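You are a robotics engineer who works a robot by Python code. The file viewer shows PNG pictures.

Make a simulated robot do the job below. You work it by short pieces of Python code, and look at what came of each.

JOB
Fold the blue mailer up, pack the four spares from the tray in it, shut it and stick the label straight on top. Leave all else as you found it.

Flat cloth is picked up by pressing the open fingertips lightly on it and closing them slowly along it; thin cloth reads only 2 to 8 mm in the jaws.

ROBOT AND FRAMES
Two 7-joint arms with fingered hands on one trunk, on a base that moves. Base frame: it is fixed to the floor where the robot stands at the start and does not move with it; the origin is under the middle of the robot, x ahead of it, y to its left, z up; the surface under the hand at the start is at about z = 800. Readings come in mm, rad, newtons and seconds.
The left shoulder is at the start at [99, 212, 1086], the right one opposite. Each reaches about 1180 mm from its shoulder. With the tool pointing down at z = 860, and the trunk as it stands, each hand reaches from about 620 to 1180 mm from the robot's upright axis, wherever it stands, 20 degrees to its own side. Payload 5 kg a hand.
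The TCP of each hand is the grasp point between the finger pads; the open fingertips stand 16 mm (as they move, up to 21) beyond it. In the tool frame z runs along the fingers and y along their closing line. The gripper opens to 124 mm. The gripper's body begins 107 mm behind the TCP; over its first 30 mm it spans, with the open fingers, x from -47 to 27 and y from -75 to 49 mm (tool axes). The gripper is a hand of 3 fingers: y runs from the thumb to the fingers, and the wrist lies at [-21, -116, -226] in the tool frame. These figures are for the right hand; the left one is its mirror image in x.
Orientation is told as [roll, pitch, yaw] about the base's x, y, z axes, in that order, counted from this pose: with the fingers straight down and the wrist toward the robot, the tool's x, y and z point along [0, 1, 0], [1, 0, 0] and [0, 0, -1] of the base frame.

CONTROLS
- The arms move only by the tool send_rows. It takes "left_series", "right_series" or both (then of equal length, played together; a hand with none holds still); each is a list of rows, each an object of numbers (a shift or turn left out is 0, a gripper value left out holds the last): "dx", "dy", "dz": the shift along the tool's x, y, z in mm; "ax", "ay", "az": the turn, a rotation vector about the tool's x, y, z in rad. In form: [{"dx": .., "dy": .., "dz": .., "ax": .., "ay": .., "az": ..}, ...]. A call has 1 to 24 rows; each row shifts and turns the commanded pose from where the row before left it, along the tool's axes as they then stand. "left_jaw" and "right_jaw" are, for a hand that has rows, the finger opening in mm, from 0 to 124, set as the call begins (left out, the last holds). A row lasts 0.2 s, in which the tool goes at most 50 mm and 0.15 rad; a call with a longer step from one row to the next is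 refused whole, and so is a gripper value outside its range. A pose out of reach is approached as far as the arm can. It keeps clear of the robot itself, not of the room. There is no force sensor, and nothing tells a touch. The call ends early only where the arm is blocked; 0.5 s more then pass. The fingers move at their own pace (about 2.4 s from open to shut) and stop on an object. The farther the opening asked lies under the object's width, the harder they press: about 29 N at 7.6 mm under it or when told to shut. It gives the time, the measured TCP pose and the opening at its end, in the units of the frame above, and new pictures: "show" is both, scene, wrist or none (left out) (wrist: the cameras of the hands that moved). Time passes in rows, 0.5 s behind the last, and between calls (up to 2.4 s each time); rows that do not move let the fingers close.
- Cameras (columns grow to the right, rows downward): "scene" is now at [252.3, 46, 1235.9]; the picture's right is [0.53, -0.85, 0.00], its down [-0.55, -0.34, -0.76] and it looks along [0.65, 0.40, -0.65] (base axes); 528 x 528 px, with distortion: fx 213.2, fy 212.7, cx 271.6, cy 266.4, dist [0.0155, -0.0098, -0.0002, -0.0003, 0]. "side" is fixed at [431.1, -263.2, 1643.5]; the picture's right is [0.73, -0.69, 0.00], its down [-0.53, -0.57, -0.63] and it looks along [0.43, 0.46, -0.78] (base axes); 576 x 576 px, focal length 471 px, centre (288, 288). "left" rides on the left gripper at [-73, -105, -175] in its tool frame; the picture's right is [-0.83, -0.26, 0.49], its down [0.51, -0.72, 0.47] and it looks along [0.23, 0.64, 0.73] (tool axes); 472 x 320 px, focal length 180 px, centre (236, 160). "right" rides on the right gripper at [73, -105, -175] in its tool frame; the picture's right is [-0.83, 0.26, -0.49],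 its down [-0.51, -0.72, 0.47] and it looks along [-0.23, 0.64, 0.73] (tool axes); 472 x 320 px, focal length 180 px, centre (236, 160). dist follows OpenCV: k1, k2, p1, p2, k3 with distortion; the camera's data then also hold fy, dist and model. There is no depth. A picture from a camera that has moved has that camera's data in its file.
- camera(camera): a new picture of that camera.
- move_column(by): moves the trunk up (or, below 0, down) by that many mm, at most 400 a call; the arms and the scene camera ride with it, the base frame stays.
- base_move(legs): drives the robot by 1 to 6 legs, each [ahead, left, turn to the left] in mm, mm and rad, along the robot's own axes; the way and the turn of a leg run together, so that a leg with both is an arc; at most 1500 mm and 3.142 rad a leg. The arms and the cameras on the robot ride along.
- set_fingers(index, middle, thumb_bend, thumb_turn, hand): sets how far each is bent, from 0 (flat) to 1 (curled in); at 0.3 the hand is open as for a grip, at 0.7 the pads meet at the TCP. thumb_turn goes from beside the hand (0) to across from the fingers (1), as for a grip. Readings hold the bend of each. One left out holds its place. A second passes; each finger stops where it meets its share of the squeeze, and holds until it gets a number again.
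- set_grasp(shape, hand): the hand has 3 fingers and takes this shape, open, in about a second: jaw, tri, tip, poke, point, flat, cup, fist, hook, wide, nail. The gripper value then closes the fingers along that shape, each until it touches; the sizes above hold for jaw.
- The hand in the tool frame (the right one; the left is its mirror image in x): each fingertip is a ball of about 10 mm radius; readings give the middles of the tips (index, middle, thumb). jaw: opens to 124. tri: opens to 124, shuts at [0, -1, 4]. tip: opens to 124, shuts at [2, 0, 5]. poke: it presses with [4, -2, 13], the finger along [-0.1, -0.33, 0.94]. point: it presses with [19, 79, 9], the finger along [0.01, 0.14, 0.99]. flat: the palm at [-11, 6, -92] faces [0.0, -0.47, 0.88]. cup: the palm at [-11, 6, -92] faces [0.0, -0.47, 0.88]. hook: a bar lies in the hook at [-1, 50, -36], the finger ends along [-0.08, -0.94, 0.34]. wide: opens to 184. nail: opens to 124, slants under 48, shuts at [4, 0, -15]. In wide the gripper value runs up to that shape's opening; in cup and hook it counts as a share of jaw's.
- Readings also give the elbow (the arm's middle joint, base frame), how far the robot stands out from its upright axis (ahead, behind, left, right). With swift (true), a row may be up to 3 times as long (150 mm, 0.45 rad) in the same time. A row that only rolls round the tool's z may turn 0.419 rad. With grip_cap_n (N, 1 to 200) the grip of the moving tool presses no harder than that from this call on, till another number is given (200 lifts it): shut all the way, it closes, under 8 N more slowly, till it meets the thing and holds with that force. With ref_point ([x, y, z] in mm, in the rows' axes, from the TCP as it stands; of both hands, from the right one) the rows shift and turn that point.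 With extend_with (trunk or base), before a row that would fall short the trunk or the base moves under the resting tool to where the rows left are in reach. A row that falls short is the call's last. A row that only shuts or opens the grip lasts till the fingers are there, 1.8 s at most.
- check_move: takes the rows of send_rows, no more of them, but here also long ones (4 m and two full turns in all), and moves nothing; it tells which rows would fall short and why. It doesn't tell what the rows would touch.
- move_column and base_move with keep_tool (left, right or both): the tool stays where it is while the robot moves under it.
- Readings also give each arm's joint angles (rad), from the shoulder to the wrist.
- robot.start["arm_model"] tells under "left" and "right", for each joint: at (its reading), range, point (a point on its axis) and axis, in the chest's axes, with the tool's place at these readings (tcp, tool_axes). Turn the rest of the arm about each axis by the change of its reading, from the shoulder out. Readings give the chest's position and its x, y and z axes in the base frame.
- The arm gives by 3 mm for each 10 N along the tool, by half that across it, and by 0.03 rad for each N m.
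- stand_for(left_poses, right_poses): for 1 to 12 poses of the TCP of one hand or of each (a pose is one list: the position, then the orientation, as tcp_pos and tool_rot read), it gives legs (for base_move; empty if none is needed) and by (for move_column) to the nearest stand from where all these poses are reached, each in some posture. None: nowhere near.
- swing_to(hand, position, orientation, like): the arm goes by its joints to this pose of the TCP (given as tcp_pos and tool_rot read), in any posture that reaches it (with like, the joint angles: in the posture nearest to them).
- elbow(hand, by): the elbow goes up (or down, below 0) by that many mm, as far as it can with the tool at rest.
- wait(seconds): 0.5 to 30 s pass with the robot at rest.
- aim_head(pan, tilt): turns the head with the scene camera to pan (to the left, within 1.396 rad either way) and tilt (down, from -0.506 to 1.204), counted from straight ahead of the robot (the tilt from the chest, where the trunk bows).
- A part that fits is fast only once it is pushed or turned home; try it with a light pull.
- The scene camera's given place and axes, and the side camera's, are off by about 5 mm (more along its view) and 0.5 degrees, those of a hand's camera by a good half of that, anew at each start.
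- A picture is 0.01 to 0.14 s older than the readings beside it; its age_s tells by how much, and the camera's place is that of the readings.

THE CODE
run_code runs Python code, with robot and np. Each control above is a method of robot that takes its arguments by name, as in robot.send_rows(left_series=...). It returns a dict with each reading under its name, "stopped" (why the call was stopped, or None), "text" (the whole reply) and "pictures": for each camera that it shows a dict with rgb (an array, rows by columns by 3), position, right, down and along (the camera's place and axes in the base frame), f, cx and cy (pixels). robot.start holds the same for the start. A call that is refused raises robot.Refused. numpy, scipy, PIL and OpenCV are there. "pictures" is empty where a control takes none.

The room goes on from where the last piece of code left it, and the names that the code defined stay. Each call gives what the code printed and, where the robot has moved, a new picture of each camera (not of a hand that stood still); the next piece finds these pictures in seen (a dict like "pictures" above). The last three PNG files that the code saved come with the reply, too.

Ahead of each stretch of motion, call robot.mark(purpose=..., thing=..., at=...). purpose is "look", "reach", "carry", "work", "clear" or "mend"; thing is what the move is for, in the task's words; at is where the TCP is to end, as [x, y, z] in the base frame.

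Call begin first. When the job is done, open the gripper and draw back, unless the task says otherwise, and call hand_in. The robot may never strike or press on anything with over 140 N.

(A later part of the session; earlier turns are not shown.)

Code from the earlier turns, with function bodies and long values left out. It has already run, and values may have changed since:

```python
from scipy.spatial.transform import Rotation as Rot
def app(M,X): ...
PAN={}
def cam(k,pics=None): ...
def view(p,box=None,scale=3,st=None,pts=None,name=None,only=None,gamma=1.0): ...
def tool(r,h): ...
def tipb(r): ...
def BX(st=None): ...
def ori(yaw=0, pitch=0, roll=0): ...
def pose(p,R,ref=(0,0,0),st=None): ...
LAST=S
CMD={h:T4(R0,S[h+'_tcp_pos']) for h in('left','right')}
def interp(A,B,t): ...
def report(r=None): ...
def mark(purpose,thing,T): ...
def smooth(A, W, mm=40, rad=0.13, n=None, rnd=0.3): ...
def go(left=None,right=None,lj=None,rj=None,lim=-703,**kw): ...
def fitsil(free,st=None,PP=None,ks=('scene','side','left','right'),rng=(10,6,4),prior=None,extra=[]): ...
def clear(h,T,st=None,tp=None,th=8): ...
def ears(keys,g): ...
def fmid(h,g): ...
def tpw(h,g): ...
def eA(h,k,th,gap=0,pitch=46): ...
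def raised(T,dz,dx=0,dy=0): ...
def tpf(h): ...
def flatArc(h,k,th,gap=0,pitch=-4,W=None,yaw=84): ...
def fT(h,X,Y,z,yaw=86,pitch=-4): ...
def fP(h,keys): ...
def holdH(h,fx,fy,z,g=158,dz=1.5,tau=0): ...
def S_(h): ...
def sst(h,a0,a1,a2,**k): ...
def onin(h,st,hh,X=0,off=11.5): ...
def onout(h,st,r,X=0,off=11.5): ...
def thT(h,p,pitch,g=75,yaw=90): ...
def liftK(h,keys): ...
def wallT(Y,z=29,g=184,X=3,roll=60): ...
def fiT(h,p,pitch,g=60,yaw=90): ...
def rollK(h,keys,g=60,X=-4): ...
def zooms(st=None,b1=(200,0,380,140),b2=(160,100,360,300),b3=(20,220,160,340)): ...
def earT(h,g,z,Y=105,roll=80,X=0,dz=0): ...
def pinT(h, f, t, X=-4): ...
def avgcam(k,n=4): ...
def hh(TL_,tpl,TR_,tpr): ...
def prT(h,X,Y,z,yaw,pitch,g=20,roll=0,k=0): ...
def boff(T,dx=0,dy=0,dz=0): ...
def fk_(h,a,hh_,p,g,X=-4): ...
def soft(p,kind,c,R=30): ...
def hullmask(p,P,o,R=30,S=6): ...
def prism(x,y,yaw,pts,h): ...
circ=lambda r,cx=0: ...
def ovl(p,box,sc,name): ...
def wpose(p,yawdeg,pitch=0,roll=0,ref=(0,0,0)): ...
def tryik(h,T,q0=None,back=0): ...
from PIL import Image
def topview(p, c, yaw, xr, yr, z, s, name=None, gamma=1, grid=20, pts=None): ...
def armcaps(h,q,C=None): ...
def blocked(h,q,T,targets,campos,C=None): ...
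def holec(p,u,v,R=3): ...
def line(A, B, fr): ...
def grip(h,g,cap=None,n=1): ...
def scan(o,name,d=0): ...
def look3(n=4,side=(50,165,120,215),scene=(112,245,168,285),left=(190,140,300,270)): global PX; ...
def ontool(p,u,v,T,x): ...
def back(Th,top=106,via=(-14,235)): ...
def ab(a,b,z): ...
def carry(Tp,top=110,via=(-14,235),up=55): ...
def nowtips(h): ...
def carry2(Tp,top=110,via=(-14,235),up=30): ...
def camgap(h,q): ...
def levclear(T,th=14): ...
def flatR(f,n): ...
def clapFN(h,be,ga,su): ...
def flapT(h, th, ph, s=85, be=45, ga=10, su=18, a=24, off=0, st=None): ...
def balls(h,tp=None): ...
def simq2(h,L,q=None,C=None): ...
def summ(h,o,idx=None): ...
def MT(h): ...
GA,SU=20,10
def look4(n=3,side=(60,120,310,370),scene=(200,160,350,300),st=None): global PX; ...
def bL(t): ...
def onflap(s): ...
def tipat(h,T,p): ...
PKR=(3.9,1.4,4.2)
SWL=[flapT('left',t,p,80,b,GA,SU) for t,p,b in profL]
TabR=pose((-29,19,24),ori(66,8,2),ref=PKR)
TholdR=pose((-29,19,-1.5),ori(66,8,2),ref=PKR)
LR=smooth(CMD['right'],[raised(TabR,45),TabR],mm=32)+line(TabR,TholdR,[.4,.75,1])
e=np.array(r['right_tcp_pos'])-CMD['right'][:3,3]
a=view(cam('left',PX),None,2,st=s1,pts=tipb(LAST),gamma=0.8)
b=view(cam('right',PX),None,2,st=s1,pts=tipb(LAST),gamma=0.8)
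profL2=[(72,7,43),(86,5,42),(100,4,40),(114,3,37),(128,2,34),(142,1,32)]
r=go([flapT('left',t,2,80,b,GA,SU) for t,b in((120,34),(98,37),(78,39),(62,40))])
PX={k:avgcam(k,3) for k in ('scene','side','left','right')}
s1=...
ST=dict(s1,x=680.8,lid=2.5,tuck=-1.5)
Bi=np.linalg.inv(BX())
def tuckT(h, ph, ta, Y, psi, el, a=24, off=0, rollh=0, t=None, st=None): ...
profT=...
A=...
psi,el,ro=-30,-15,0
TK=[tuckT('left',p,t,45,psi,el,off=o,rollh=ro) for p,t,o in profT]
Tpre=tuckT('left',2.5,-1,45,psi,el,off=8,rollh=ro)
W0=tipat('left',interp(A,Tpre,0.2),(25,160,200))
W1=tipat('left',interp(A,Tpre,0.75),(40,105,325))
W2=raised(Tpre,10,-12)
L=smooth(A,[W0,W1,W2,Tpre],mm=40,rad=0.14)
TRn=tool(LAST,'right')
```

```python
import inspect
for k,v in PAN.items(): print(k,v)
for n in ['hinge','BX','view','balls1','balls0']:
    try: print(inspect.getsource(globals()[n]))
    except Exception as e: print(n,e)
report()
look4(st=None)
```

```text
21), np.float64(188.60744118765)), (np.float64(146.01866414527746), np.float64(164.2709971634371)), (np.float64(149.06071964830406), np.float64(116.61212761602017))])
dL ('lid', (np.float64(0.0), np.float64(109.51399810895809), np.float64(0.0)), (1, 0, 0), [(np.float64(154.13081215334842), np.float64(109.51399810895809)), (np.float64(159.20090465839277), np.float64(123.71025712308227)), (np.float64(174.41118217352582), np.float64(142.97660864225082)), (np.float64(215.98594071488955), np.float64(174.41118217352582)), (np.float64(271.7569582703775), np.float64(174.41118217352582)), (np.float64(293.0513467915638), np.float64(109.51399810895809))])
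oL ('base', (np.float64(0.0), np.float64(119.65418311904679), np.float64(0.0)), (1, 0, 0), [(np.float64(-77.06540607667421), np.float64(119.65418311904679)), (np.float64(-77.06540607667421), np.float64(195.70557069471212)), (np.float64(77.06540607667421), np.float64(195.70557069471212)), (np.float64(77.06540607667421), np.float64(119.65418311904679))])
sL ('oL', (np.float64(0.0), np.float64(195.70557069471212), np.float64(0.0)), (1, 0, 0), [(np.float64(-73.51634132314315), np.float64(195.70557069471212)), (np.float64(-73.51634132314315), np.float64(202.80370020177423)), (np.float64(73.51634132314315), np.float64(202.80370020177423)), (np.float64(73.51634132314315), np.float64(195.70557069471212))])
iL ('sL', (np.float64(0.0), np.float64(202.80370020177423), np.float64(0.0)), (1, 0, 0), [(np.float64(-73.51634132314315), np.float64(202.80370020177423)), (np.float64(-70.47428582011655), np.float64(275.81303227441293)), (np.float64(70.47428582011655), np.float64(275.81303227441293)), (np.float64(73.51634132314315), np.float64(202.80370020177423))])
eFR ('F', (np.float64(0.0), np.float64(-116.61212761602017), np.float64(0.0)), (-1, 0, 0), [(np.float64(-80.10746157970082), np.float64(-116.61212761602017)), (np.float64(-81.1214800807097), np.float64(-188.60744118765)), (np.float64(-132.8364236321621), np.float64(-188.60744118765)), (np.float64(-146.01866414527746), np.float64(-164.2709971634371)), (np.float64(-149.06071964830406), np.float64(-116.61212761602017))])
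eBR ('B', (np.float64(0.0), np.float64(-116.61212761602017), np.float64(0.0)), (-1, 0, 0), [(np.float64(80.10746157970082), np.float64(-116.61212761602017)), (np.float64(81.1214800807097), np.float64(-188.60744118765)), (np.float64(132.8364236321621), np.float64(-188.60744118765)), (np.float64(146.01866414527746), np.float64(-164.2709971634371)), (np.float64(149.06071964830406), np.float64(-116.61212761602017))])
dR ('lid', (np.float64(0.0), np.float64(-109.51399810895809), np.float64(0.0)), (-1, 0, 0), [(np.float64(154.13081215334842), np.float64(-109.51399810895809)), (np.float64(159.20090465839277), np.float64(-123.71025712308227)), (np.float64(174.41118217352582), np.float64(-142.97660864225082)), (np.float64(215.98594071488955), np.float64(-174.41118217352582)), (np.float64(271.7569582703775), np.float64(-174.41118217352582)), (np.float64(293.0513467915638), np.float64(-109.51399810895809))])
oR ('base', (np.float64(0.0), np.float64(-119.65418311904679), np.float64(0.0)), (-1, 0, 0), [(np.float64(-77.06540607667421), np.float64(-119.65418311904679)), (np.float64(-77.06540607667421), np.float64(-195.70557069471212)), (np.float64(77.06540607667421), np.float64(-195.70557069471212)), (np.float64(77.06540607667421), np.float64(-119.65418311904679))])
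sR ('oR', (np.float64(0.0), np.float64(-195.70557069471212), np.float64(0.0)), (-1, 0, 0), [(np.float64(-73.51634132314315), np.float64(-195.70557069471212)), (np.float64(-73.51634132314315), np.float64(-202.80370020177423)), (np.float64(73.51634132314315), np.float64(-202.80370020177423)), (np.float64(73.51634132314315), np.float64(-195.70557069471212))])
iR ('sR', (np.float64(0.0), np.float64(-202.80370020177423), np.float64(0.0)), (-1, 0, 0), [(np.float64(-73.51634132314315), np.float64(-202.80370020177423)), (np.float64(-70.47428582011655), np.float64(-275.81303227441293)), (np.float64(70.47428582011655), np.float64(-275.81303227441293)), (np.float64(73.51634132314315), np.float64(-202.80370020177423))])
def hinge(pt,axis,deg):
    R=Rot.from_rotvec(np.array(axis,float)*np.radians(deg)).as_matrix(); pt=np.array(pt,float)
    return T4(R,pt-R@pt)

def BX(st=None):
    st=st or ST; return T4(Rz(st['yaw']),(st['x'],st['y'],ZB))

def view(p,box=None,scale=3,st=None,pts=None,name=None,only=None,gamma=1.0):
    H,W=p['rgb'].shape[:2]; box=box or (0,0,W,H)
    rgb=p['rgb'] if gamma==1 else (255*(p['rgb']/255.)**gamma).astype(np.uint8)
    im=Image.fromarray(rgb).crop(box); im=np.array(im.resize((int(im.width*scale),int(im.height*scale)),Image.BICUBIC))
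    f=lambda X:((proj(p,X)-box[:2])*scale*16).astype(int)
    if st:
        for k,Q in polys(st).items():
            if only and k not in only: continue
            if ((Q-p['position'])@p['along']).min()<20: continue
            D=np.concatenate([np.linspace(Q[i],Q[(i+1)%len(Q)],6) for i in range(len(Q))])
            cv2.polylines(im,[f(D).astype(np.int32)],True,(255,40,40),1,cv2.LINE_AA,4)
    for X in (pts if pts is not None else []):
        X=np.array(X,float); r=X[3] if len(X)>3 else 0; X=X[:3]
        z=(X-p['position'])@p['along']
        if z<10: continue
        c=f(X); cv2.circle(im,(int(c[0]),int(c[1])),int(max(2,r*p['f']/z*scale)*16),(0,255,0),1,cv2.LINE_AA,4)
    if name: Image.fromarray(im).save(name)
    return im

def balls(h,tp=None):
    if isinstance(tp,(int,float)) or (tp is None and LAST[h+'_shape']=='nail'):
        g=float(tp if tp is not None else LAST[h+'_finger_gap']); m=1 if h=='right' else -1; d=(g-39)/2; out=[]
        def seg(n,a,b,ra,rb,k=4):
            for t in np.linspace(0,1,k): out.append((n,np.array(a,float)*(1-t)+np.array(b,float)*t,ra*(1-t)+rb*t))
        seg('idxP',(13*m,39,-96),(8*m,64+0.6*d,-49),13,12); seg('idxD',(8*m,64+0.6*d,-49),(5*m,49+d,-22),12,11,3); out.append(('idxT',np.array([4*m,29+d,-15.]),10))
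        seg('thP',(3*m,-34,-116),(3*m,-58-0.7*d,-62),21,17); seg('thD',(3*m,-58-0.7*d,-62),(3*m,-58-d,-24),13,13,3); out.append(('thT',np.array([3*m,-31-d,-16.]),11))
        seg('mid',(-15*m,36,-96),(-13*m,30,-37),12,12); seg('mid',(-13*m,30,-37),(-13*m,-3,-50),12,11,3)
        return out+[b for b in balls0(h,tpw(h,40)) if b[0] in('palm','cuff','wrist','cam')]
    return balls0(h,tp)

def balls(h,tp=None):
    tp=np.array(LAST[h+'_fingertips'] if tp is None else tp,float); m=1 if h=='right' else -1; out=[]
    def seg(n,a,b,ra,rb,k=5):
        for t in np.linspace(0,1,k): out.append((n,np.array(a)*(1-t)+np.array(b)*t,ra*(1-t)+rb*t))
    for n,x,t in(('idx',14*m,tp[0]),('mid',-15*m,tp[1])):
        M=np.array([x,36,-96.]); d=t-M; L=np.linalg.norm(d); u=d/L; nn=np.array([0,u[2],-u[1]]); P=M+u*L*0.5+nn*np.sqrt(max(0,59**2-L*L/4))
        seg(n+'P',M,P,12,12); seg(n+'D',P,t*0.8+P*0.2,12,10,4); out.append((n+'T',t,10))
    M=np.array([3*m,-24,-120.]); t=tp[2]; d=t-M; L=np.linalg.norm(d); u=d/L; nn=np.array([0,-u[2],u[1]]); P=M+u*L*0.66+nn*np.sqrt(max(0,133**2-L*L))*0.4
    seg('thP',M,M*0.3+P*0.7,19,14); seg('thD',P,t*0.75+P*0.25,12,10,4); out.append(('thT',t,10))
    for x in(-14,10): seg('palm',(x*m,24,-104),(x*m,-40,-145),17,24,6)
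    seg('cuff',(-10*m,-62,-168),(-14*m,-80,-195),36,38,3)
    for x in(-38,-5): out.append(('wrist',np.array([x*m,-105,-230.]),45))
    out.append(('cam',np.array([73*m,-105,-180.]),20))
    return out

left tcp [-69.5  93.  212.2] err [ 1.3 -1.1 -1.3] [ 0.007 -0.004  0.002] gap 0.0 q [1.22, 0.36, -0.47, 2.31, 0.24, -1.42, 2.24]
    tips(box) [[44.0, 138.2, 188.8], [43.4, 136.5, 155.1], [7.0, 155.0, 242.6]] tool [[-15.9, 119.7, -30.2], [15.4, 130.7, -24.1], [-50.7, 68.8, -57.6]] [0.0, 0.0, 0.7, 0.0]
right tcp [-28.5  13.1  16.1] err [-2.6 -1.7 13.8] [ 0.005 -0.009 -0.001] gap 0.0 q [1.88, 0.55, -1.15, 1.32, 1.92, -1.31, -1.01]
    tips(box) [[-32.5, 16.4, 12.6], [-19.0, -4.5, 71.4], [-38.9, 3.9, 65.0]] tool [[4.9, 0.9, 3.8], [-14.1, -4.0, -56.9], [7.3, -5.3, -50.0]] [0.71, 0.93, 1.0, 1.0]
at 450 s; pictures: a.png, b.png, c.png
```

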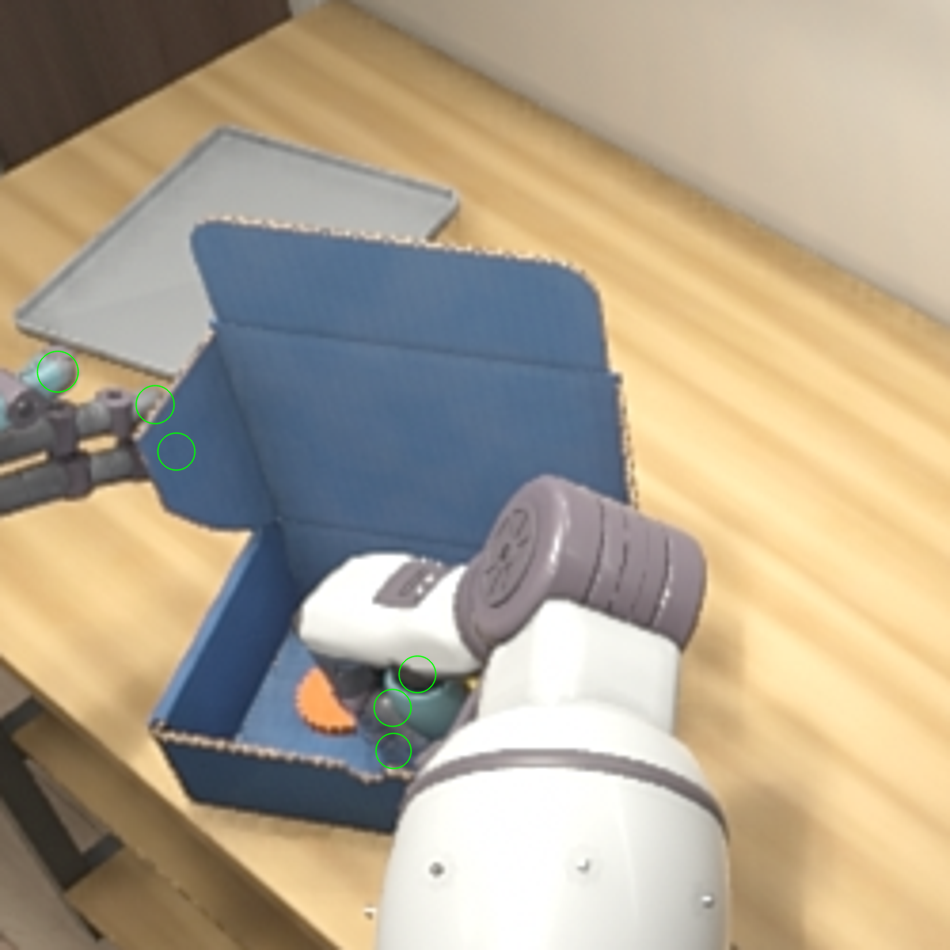

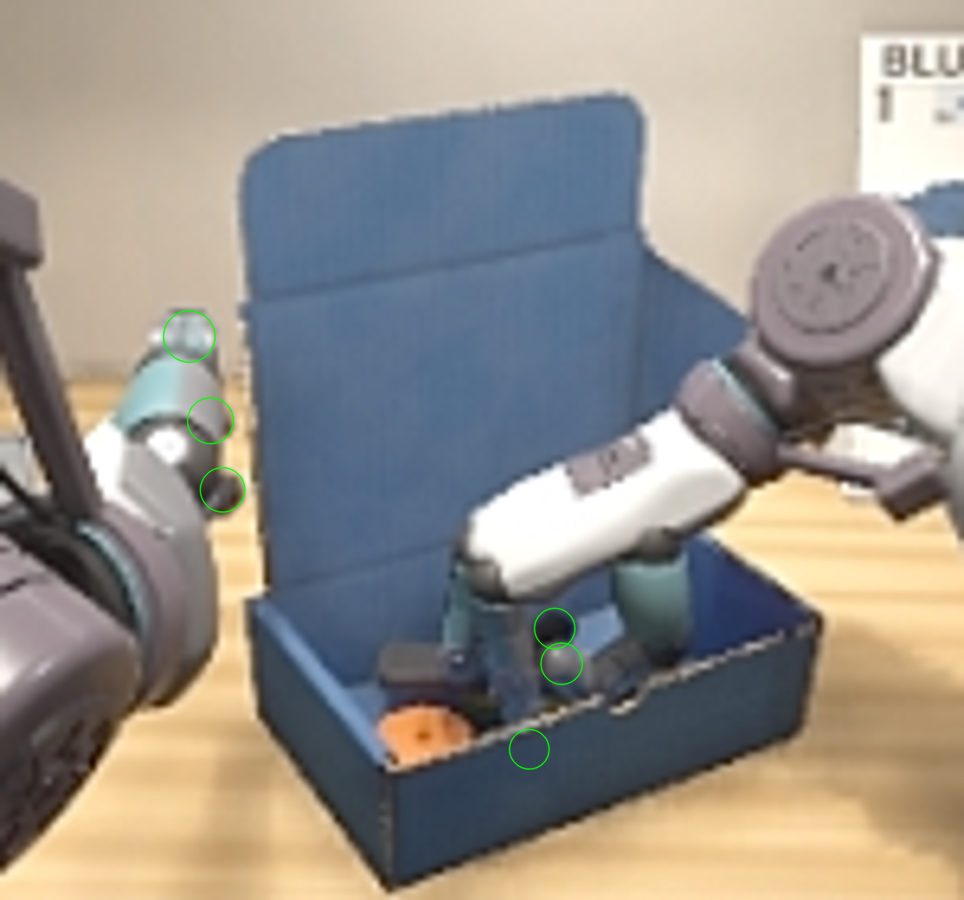

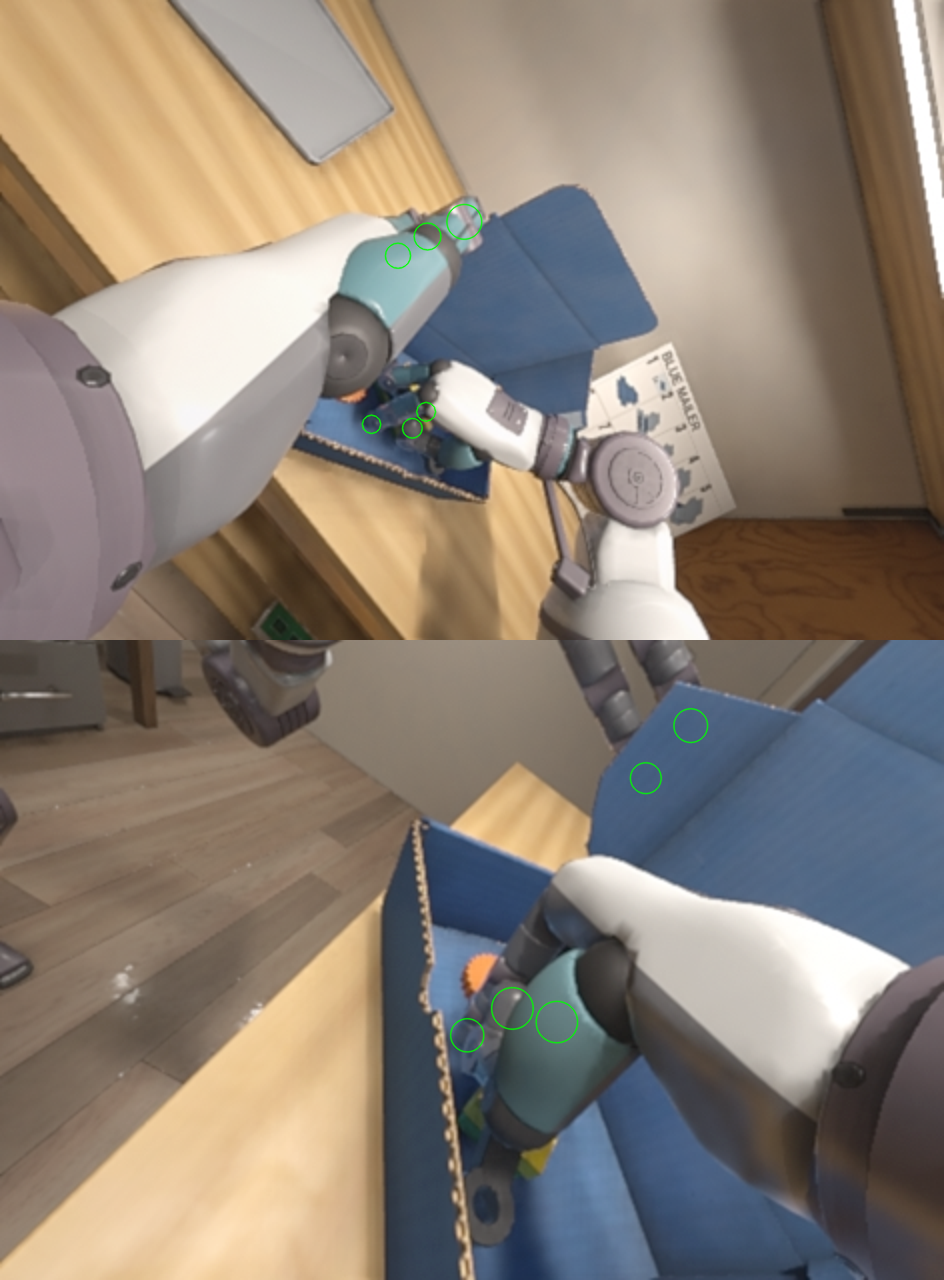

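```python
TRm=tool(LAST,'right')
Bs=balls('right','poke'); C=app(TRm,[b[1] for b in Bs]); pts=[(*c,b[2]) for c,b in zip(C,Bs) if b[0] in('wrist','cuff','cam')]
print([ (b[0],np.round(app(np.linalg.inv(BX()),c)).tolist()) for c,b in zip(C,Bs) if b[0] in('wrist','cuff','cam')])
st=dict(ST,lid=7,tuck=85)
view(cam('side',PX),(60,120,310,370),3.8,name='a.png',st=st,only=['lid','tuck'],pts=pts,gamma=0.8)
view(cam('scene',PX),(200,160,380,300),5.5,name='b.png',st=st,only=['lid','tuck'],pts=pts,gamma=0.8)
Bi=np.linalg.inv(BX())
p0=app(Bi,app(CMD['right'],PKR)); print(p0, PKR)
for rl in (2,-4,-8):
    T=pose(p0,ori(66,8,rl),PKR); Tm=raised(T,13.8)
    print(rl,'wrist',np.round(app(Bi,app(Tm,(-21,-116,-226)))),summ('right',simq2('right',line(CMD['right'],T,[.5,1]))),clear('right',Tm,tp='poke',th=15))
    for ph,ta in[(10,45),(9,60),(8,73),(7,86),(6,100)]:
        print('    ',ph,ta,clear('right',Tm,st=dict(ST,lid=ph,tuck=ta),tp='poke',th=40))
```

```text
[('cuff', [-50.0, -72.0, 173.0]), ('cuff', [-52.0, -83.0, 185.0]), ('cuff', [-54.0, -93.0, 197.0]), ('wrist', [-43.0, -131.0, 227.0]), ('wrist', [-74.0, -118.0, 228.0]), ('cam', [-143.0, -79.0, 181.0])]
[-28.74541159  18.156528    -1.5       ] (3.9, 1.4, 4.2)
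2 wrist [ -59. -131.  223.] e0.000 m0.70 elbY-415 elbZ156..156 cam72 [1.87, 0.54, -1.16, 1.31, 1.9, -1.3, -1.01] base:idx+0 F:th+14 dR:wrist+12 bench:idx+4
     10 45 base:idx+0,th+32 F:idx+39,th+14 tuck:wrist+12 dR:cuff+20,wrist+8 bench:idx+4
     9 60 base:idx+0,th+32 F:idx+39,th+14 tuck:cuff+27,wrist+2 dR:cuff+21,wrist+8 bench:idx+4
     8 73 base:idx+0,th+32 F:idx+39,th+14 tuck:cuff+16,wrist-2 dR:cuff+22,wrist+9 bench:idx+4
     7 86 base:idx+0,th+32 F:idx+39,th+14 tuck:cuff+8,wrist-1 dR:cuff+24,wrist+9 bench:idx+4
     6 100 base:idx+0,th+32 F:idx+39,th+14 tuck:palm+36,cuff+7,wrist+6 dR:cuff+25,wrist+9 bench:idx+4
-4 wrist [ -81. -121.  225.] e0.000 m0.75 elbY-433 elbZ153..155 cam75 [1.85, 0.59, -1.15, 1.4, 1.85, -1.21, -1.02] base:idx+0 F:th+8 bench:idx+4
     10 45 base:idx+0,th+31 F:idx+39,th+8 tuck:wrist+24 dR:wrist+28 bench:idx+4
     9 60 base:idx+0,th+31 F:idx+39,th+8 tuck:cuff+38,wrist+15 dR:wrist+28 bench:idx+4
     8 73 base:idx+0,th+31 F:idx+39,th+8 tuck:cuff+30,wrist+12 dR:wrist+29 bench:idx+4
     7 86 base:idx+0,th+31 F:idx+39,th+8 tuck:cuff+25,wrist+14 dR:wrist+30 bench:idx+4
     6 100 base:idx+0,th+31 F:idx+39,th+8 tuck:cuff+26,wrist+22 dR:wrist+30 bench:idx+4
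-8 wrist [ -96. -114.  225.] e0.000 m0.78 elbY-445 elbZ150..153 cam77 [1.84, 0.61, -1.15, 1.46, 1.81, -1.16, -1.02] base:idx+0 F:th+3 bench:idx+4
     10 45 base:idx+0,th+31 F:idx+37,th+3 tuck:wrist+35 bench:idx+4
     9 60 base:idx+0,th+31 F:idx+37,th+3 tuck:wrist+27 bench:idx+4
     8 73 base:idx+0,th+31 F:idx+37,th+3 tuck:wrist+24 bench:idx+4
     7 86 base:idx+0,th+31 F:idx+37,th+3 tuck:cuff+37,wrist+26 bench:idx+4
     6 100 base:idx+0,th+31 F:idx+37,th+3 tuck:cuff+38,wrist+34 bench:idx+4
at 450 s; pictures: a.png, b.png
```

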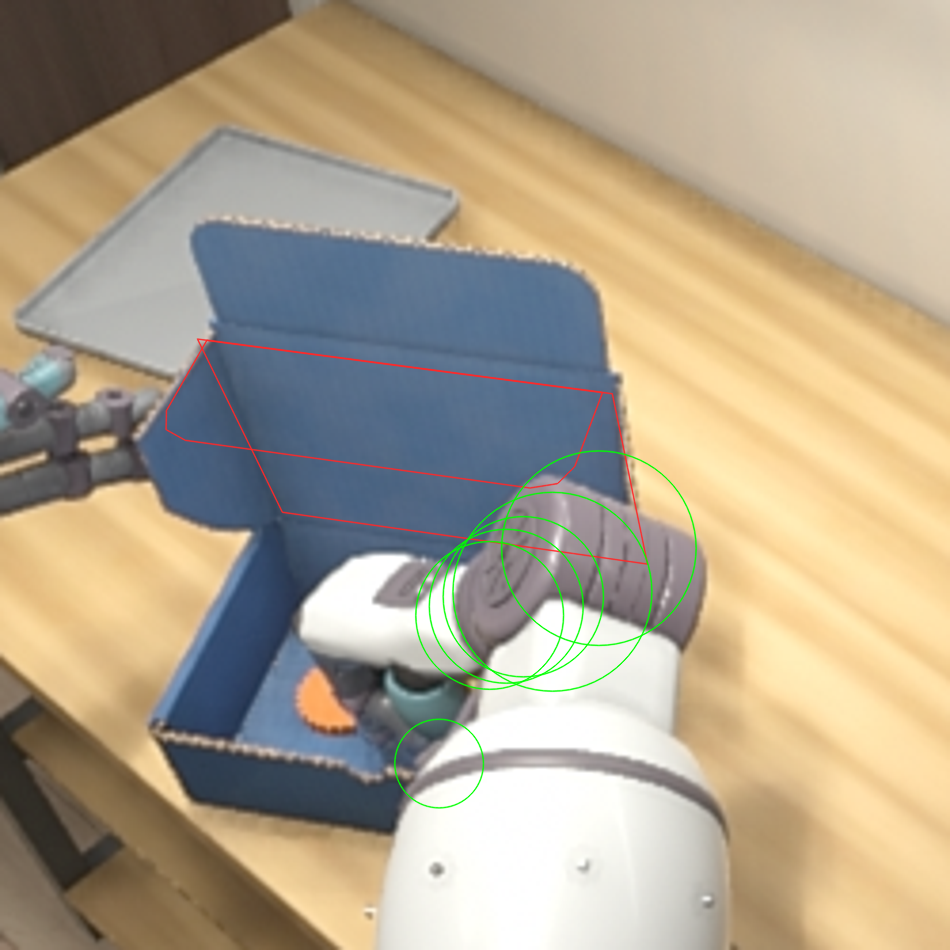

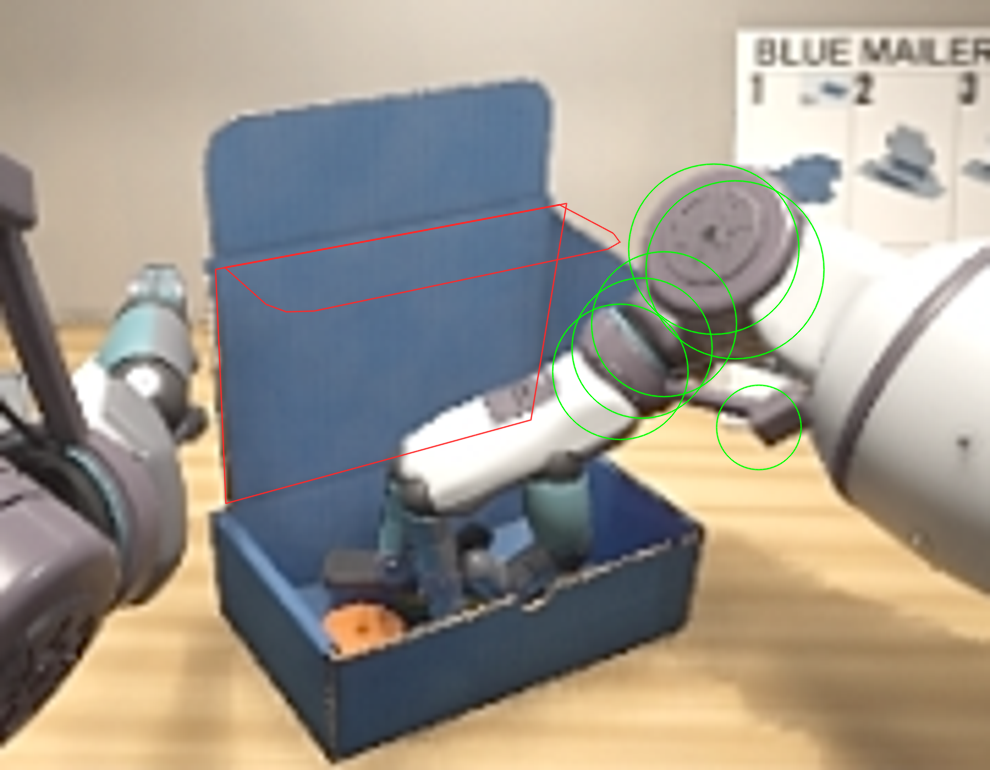

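```python
print(len(L), [np.round(app(Bi,app(T,MT('left')))).tolist() for T in L])
TRn=pose(p0,ori(66,8,-3.5),PKR); TRnm=raised(TRn,13.8)
for psi,el,rollh in[(-30,-15,15),(-30,-15,-15),(-30,-22,15),(-30,-22,-15),(-40,-22,15),(-40,-22,-15),(-22,-22,-12),(-22,-22,12)]:
    Tp=tuckT('left',2.5,-1.5,45,psi,el,a=30,off=7,rollh=rollh)
    Ts=[tuckT('left',ph,ta,45,psi,el,a=28,off=o,rollh=rollh) for ph,ta,o in profT]
    LL=smooth(CMD['left'],[raised(interp(CMD['left'],Tp,0.5),50,-15,30),raised(Tp,10),Tp])+Ts
    o=simq2('left',LL)
    print(psi,el,rollh,summ('left',o),'| m at',[round(x[2],2) for x in o[-12::3]],clear('left',Tp,tp='flat',th=20))
```

```text
12 [[36.0, 148.0, 175.0], [29.0, 156.0, 194.0], [30.0, 156.0, 214.0], [34.0, 151.0, 235.0], [37.0, 144.0, 255.0], [40.0, 135.0, 275.0], [41.0, 125.0, 294.0], [43.0, 114.0, 310.0], [47.0, 99.0, 321.0], [60.0, 80.0, 322.0], [75.0, 59.0, 318.0], [96.0, 45.0, 305.0]]
-30 -15 15 e0.000 m0.21 elbY401 elbZ-53..190 cam110 [1.89, 0.6, -1.26, 2.22, 0.26, -1.67, 1.21] | m at [np.float64(0.45), np.float64(0.38), np.float64(0.31), np.float64(0.29)] tuck:mid+5,idx-9
-30 -15 -15 e0.000 m0.21 elbY396 elbZ-52..137 cam110 [1.74, 0.5, -1.1, 2.2, 0.18, -1.65, 1.59] | m at [np.float64(0.45), np.float64(0.38), np.float64(0.32), np.float64(0.31)] tuck:mid+5,idx+3
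-30 -22 15 e0.000 m0.21 elbY401 elbZ-51..209 cam110 [1.99, 0.59, -1.28, 2.19, 0.47, -1.68, 1.3] | m at [np.float64(0.39), np.float64(0.33), np.float64(0.28), np.float64(0.3)] tuck:mid+5,idx-9
-30 -22 -15 e0.000 m0.21 elbY396 elbZ-49..157 cam110 [1.85, 0.51, -1.13, 2.18, 0.39, -1.69, 1.7] | m at [np.float64(0.38), np.float64(0.32), np.float64(0.27), np.float64(0.29)] tuck:mid+5,idx+3
-40 -22 15 e0.000 m0.21 elbY404 elbZ-53..167 cam110 [1.77, 0.63, -1.03, 2.22, 0.48, -1.54, 1.11] | m at [np.float64(0.48), np.float64(0.39), np.float64(0.31), np.float64(0.29)] tuck:mid+5,idx-10
-40 -22 -15 e0.000 m0.21 elbY400 elbZ-50..127 cam110 [1.68, 0.54, -0.92, 2.22, 0.44, -1.55, 1.54] | m at [np.float64(0.48), np.float64(0.39), np.float64(0.32), np.float64(0.29)] tuck:mid+4,idx+3
-22 -22 -12 e0.000 m0.16 elbY394 elbZ-49..202 cam110 [1.99, 0.47, -1.29, 2.13, 0.42, -1.8, 1.79] | m at [np.float64(0.26), np.float64(0.2), np.float64(0.16), np.float64(0.18)] tuck:mid+4,idx+2
-22 -22 12 e0.000 m0.17 elbY399 elbZ-51..265 cam110 [2.15, 0.52, -1.45, 2.14, 0.53, -1.78, 1.51] | m at [np.float64(0.27), np.float64(0.22), np.float64(0.17), np.float64(0.19)] tuck:mid+5,idx-9
at 450 s; pictures: none, as the robot has not moved
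```

```python
psi=-35; RH=-24
profT=[(2.5,-1,-1,-22),(6,1,-2,-22),(10,4,-3,-21),(12,11,-4.5,-18),(12,22,-5,-14),(11,34,-4,-10),(10,47,-3.5,-6),(9,60,-3,-4),(8,73,-2.5,-4),(7,86,-2.5,-4),(6,98,-2.5,-4)]
Tpre=tuckT('left',0,-1.5,45,psi,-22,a=27,off=5,rollh=RH)
TK=[tuckT('left',ph,ta,45,psi,el,a=27,off=o,rollh=RH) for ph,ta,o,el in profT]
Bi=np.linalg.inv(BX())
W=[tipat('left',interp(CMD['left'],Tpre,0.25),(36,160,215)),tipat('left',interp(CMD['left'],Tpre,0.75),(55,130,318)),tipat('left',Tpre,(92,62,316)),Tpre]
LA=smooth(CMD['left'],W,mm=36,rad=0.12,rnd=0.45)
print(len(LA)); o=simq2('left',LA+TK); print(summ('left',o))
for T in LA: print(np.round(app(Bi,app(T,MT('left')))),clear('left',T,tp='flat',th=14),hh(T,'flat',TRnm,'poke'))
for T,(ph,ta,of,el) in zip(TK,profT):
    st=dict(ST,lid=ph,tuck=ta); print(ph,ta,np.round(app(Bi,app(T,MT('left')))),clear('left',T,st=st,tp='flat',th=16),hh(T,'flat',TRnm,'poke'),'|R',clear('right',TRnm,st=st,tp='poke',th=20))
```

```text
10
e0.000 m0.17 elbY400 elbZ-53..139 cam110 [1.63, 0.58, -1.13, 2.22, -0.05, -1.4, 1.64]
[ 40. 148. 182.] dL:idx+12 Lmid-Ridx +117
[ 39. 155. 207.]  Lmid-Ridx +134
[ 41. 155. 231.]  Lmid-Ridx +150
[ 45. 151. 254.]  Lmid-Ridx +166
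[ 49. 145. 276.]  Lmid-Rpalm +179
[ 54. 135. 296.]  Lmid-Rpalm +190
[ 61. 121. 311.]  Lmid-Rpalm +198
[ 73.  98. 318.] tuck:mid+12 Lth-Rwrist +189
[ 91.  67. 314.] tuck:mid+14 Lth-Rwrist +162
[109.  45. 297.] tuck:mid+6,idx+11 Lth-Rwrist +140
2.5 -1 [ 96.  45. 291.] tuck:mid-4,idx+0 Lth-Rwrist +131 |R base:idx+0 F:th+8 bench:idx+4
6 1 [ 80.  45. 289.] tuck:mid-5,idx-1 Lth-Rwrist +125 |R base:idx+0 F:th+8 bench:idx+4
10 4 [ 62.  45. 286.] tuck:mid-5,idx-2 Lth-Rwrist +117 |R base:idx+0 F:th+8 bench:idx+4
12 11 [ 46.  45. 282.] tuck:mid-7,idx-3 Lth-Rwrist +106 |R base:idx+0 F:th+8 bench:idx+4
12 22 [ 35.  45. 277.] tuck:mid-7,idx-4 Lth-Rwrist +96 |R base:idx+0 F:th+8 bench:idx+4
11 34 [ 28.  45. 273.] tuck:mid-6,idx-3 Lth-Rwrist +88 |R base:idx+0 F:th+8 bench:idx+4
10 47 [ 22.  45. 265.] tuck:mid-5,idx-2 Lth-Rwrist +80 |R base:idx+0 F:th+8 bench:idx+4
9 60 [ 17.  45. 255.] tuck:mid-5,idx-1 Lth-Rwrist +74 |R base:idx+0 F:th+8 tuck:wrist+14 bench:idx+4
8 73 [ 16.  45. 243.] tuck:mid-4,idx+0 Lth-Rwrist +70 |R base:idx+0 F:th+8 tuck:wrist+11 bench:idx+4
7 86 [ 17.  45. 232.] tuck:mid-6,idx+3 Lth-Rcuff +65 |R base:idx+0 F:th+8 tuck:wrist+13 bench:idx+4
6 98 [ 19.  45. 224.] tuck:mid-6,idx+8 Lth-Rcuff +60 |R base:idx+0 F:th+8 tuck:wrist+20 bench:idx+4
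at 450 s; pictures: none, as the robot has not moved
```

```python
mark('reach','tuck flap of the blue mailer',Tpre)
n=len(LA); RA=[pose(p0,ori(66,8,2-5.5*t),PKR) for t in np.linspace(0,1,n+1)[1:]]
go(LA,RA)
report()
look4(st=ST,side=(60,90,310,340))
```

```text
right elbow y min/end -432 -432
right elbow now [-224. -434.  156.]
left tcp [-16.7  36.3 254.3] err [0.8 0.3 0.6] [0.009 0.001 0.002] gap 0.0 q [1.77, 0.46, -0.79, 2.0, 0.48, -1.57, 1.5]
    tips(box) [[90.7, 26.5, 316.3], [110.2, 46.4, 296.1], [29.9, 22.9, 345.2]] tool [[-15.9, 119.7, -30.2], [16.1, 130.8, -24.3], [-50.7, 68.8, -57.6]] [0.0, 0.0, 0.7, 0.0]
right tcp [-27.9  12.4  17.6] err [-1.6 -2.5 14.9] [0.005 0.001 0.002] gap 0.0 q [1.86, 0.59, -1.14, 1.4, 1.86, -1.24, -1.0]
    tips(box) [[-30.6, 15.4, 13.0], [-23.0, -3.2, 74.1], [-42.4, 6.6, 66.1]] tool [[4.0, 1.0, 4.6], [-14.1, -4.0, -56.9], [8.0, -4.1, -50.1]] [0.71, 0.93, 1.0, 1.0]
at 452 s; pictures: scene, right, left, side, a.png, b.png, c.png
```

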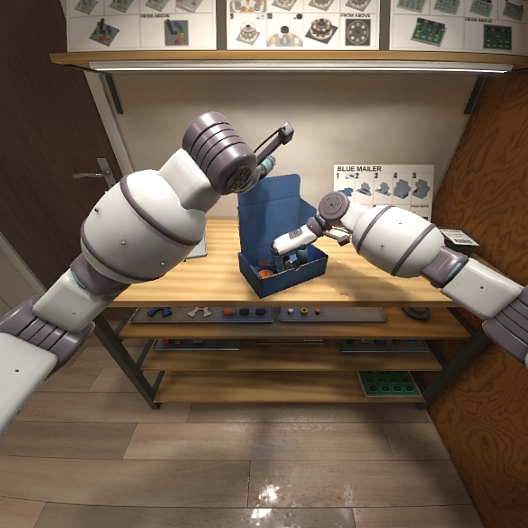

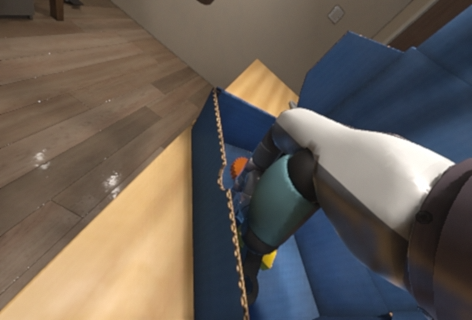

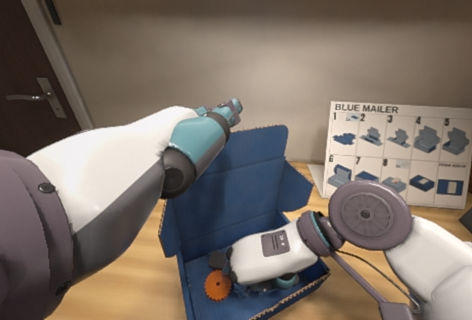

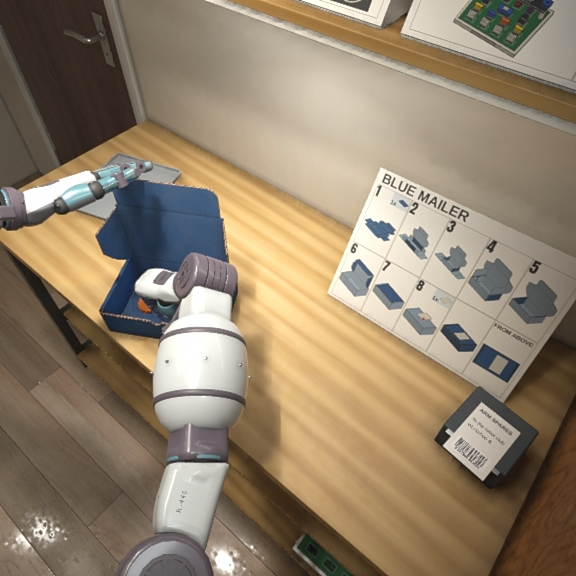

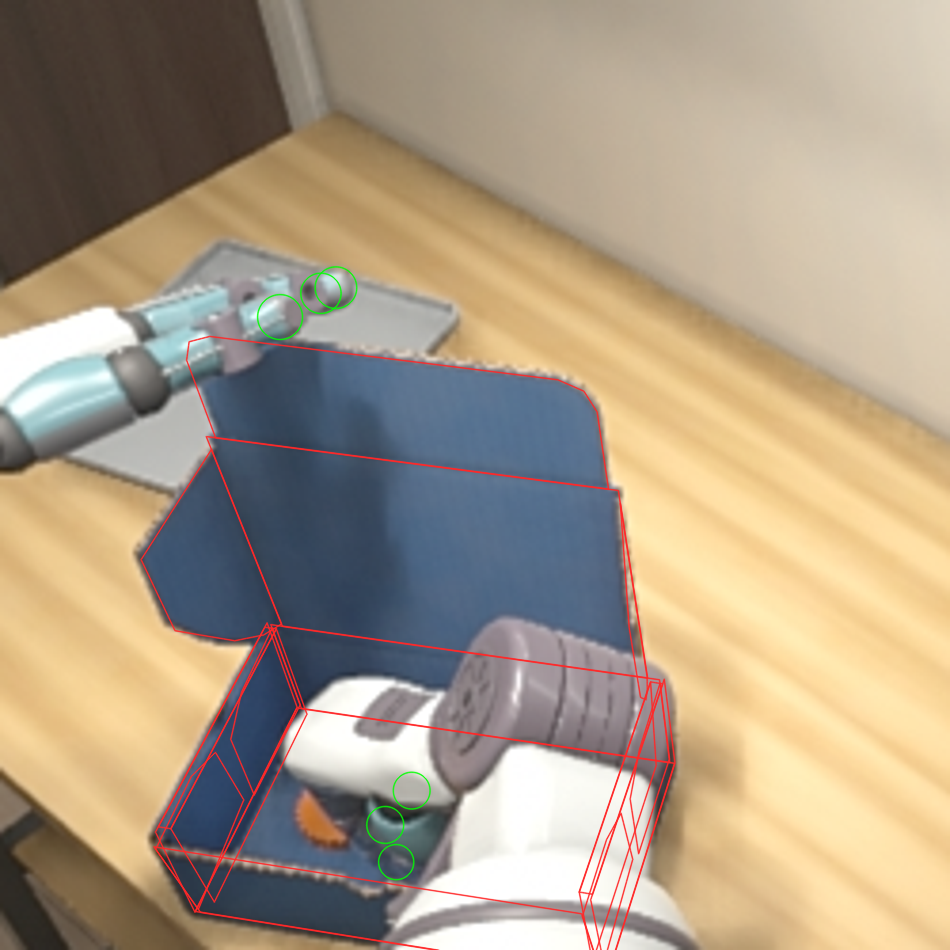

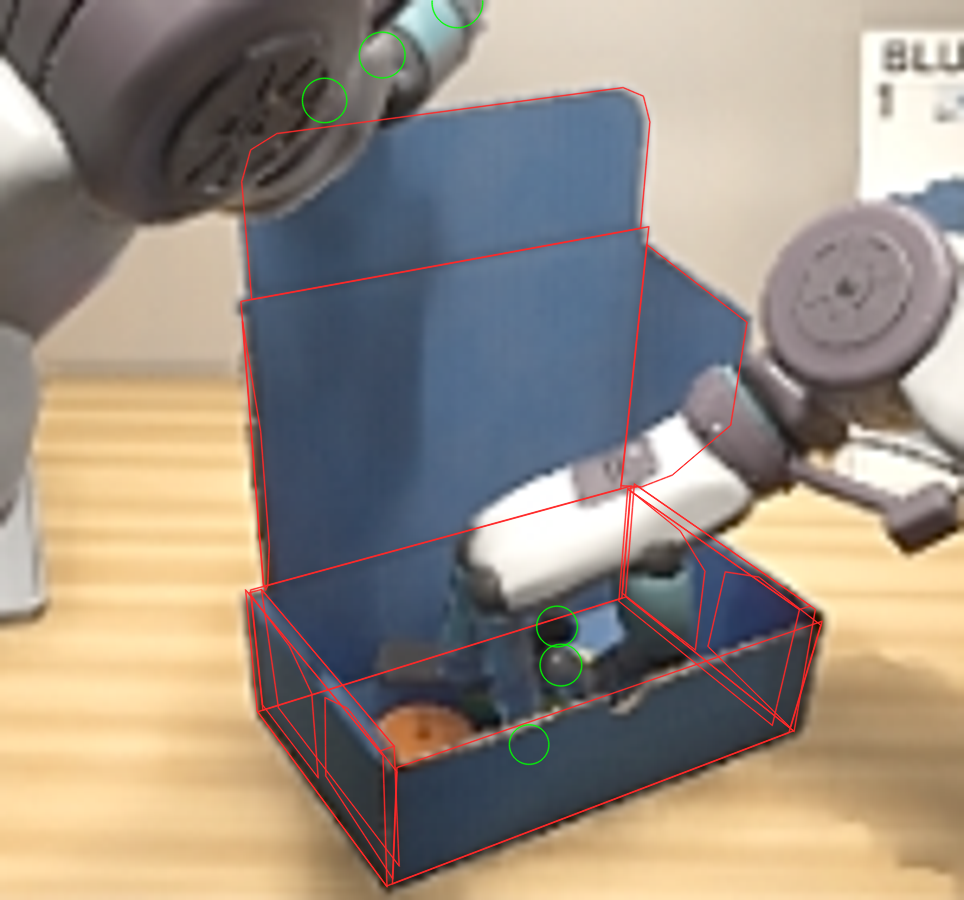

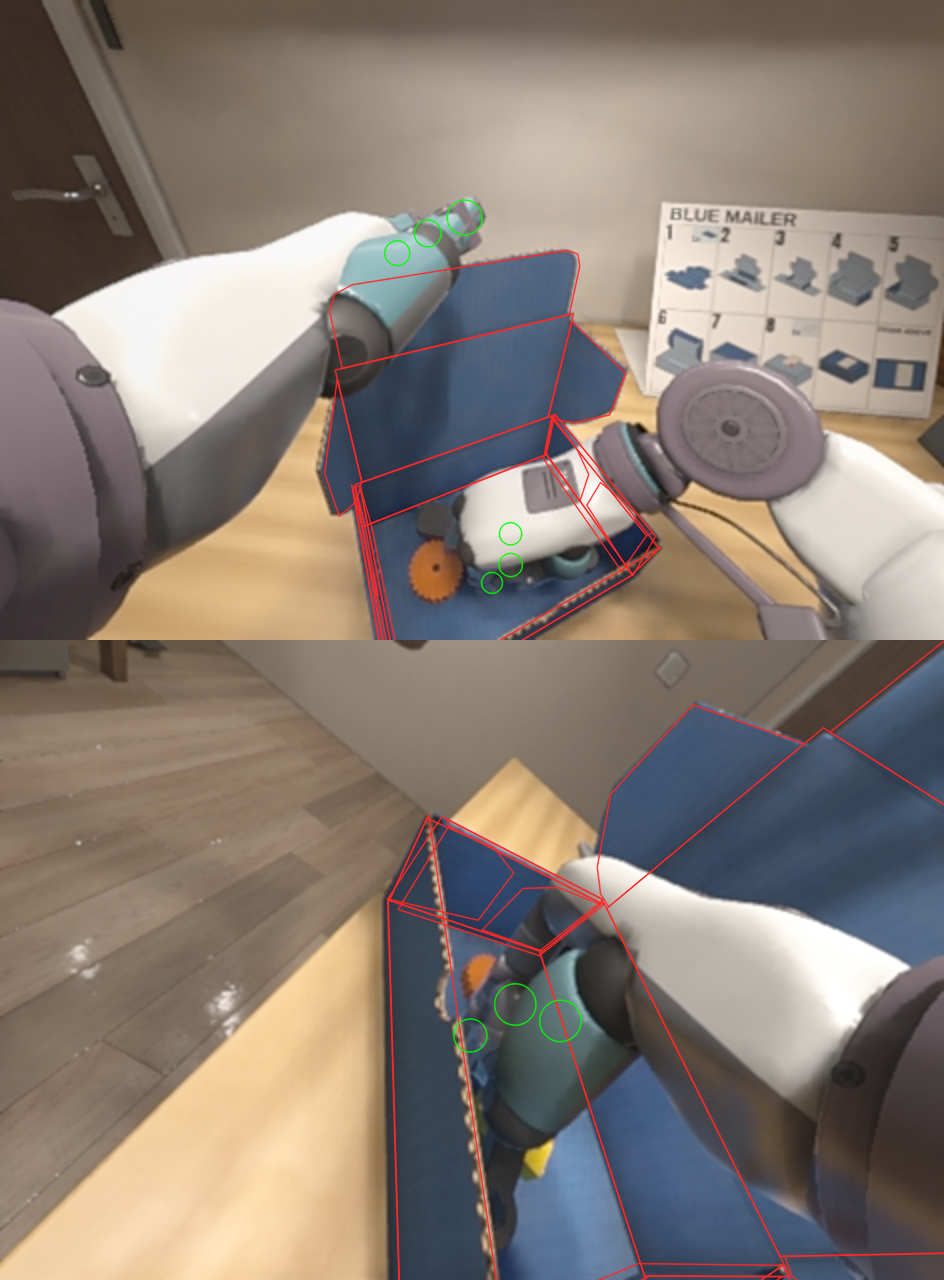

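```python
TK=[tuckT('left',ph,ta,45,psi,el,a=24,off=o,rollh=RH) for ph,ta,o,el in profT]
mark('work','tuck flap of the blue mailer',TK[-1])
go(TK[:6])
report()
look4(st=dict(ST,lid=11,tuck=34),side=(60,90,310,340))
```

```text
left tcp [-89.2  41.8 204.7] err [-1.5  1.9  3.4] [ 0.007 -0.025 -0.001] gap 0.0 q [1.68, 0.5, -0.96, 2.22, 0.15, -1.53, 1.55]
    tips(box) [[-2.8, 28.9, 293.4], [21.6, 45.5, 284.6], [-69.3, 28.3, 304.9]] tool [[-15.9, 119.7, -30.2], [11.5, 133.4, -27.2], [-50.7, 68.8, -57.6]] [0.0, 0.0, 0.7, 0.0]
right tcp [-28.   12.4  17.7] err [-1.7 -2.4 15. ] [ 0.004 -0.001 -0.   ] gap 0.0 q [1.86, 0.59, -1.14, 1.4, 1.86, -1.24, -1.0]
    tips(box) [[-30.7, 15.5, 13.1], [-23.2, -3.1, 74.2], [-42.5, 6.7, 66.1]] tool [[4.0, 1.0, 4.6], [-14.1, -4.0, -56.9], [8.0, -4.1, -50.1]] [0.71, 0.93, 1.0, 1.0]
at 454 s; pictures: scene, left, side, a.png, b.png, c.png
```

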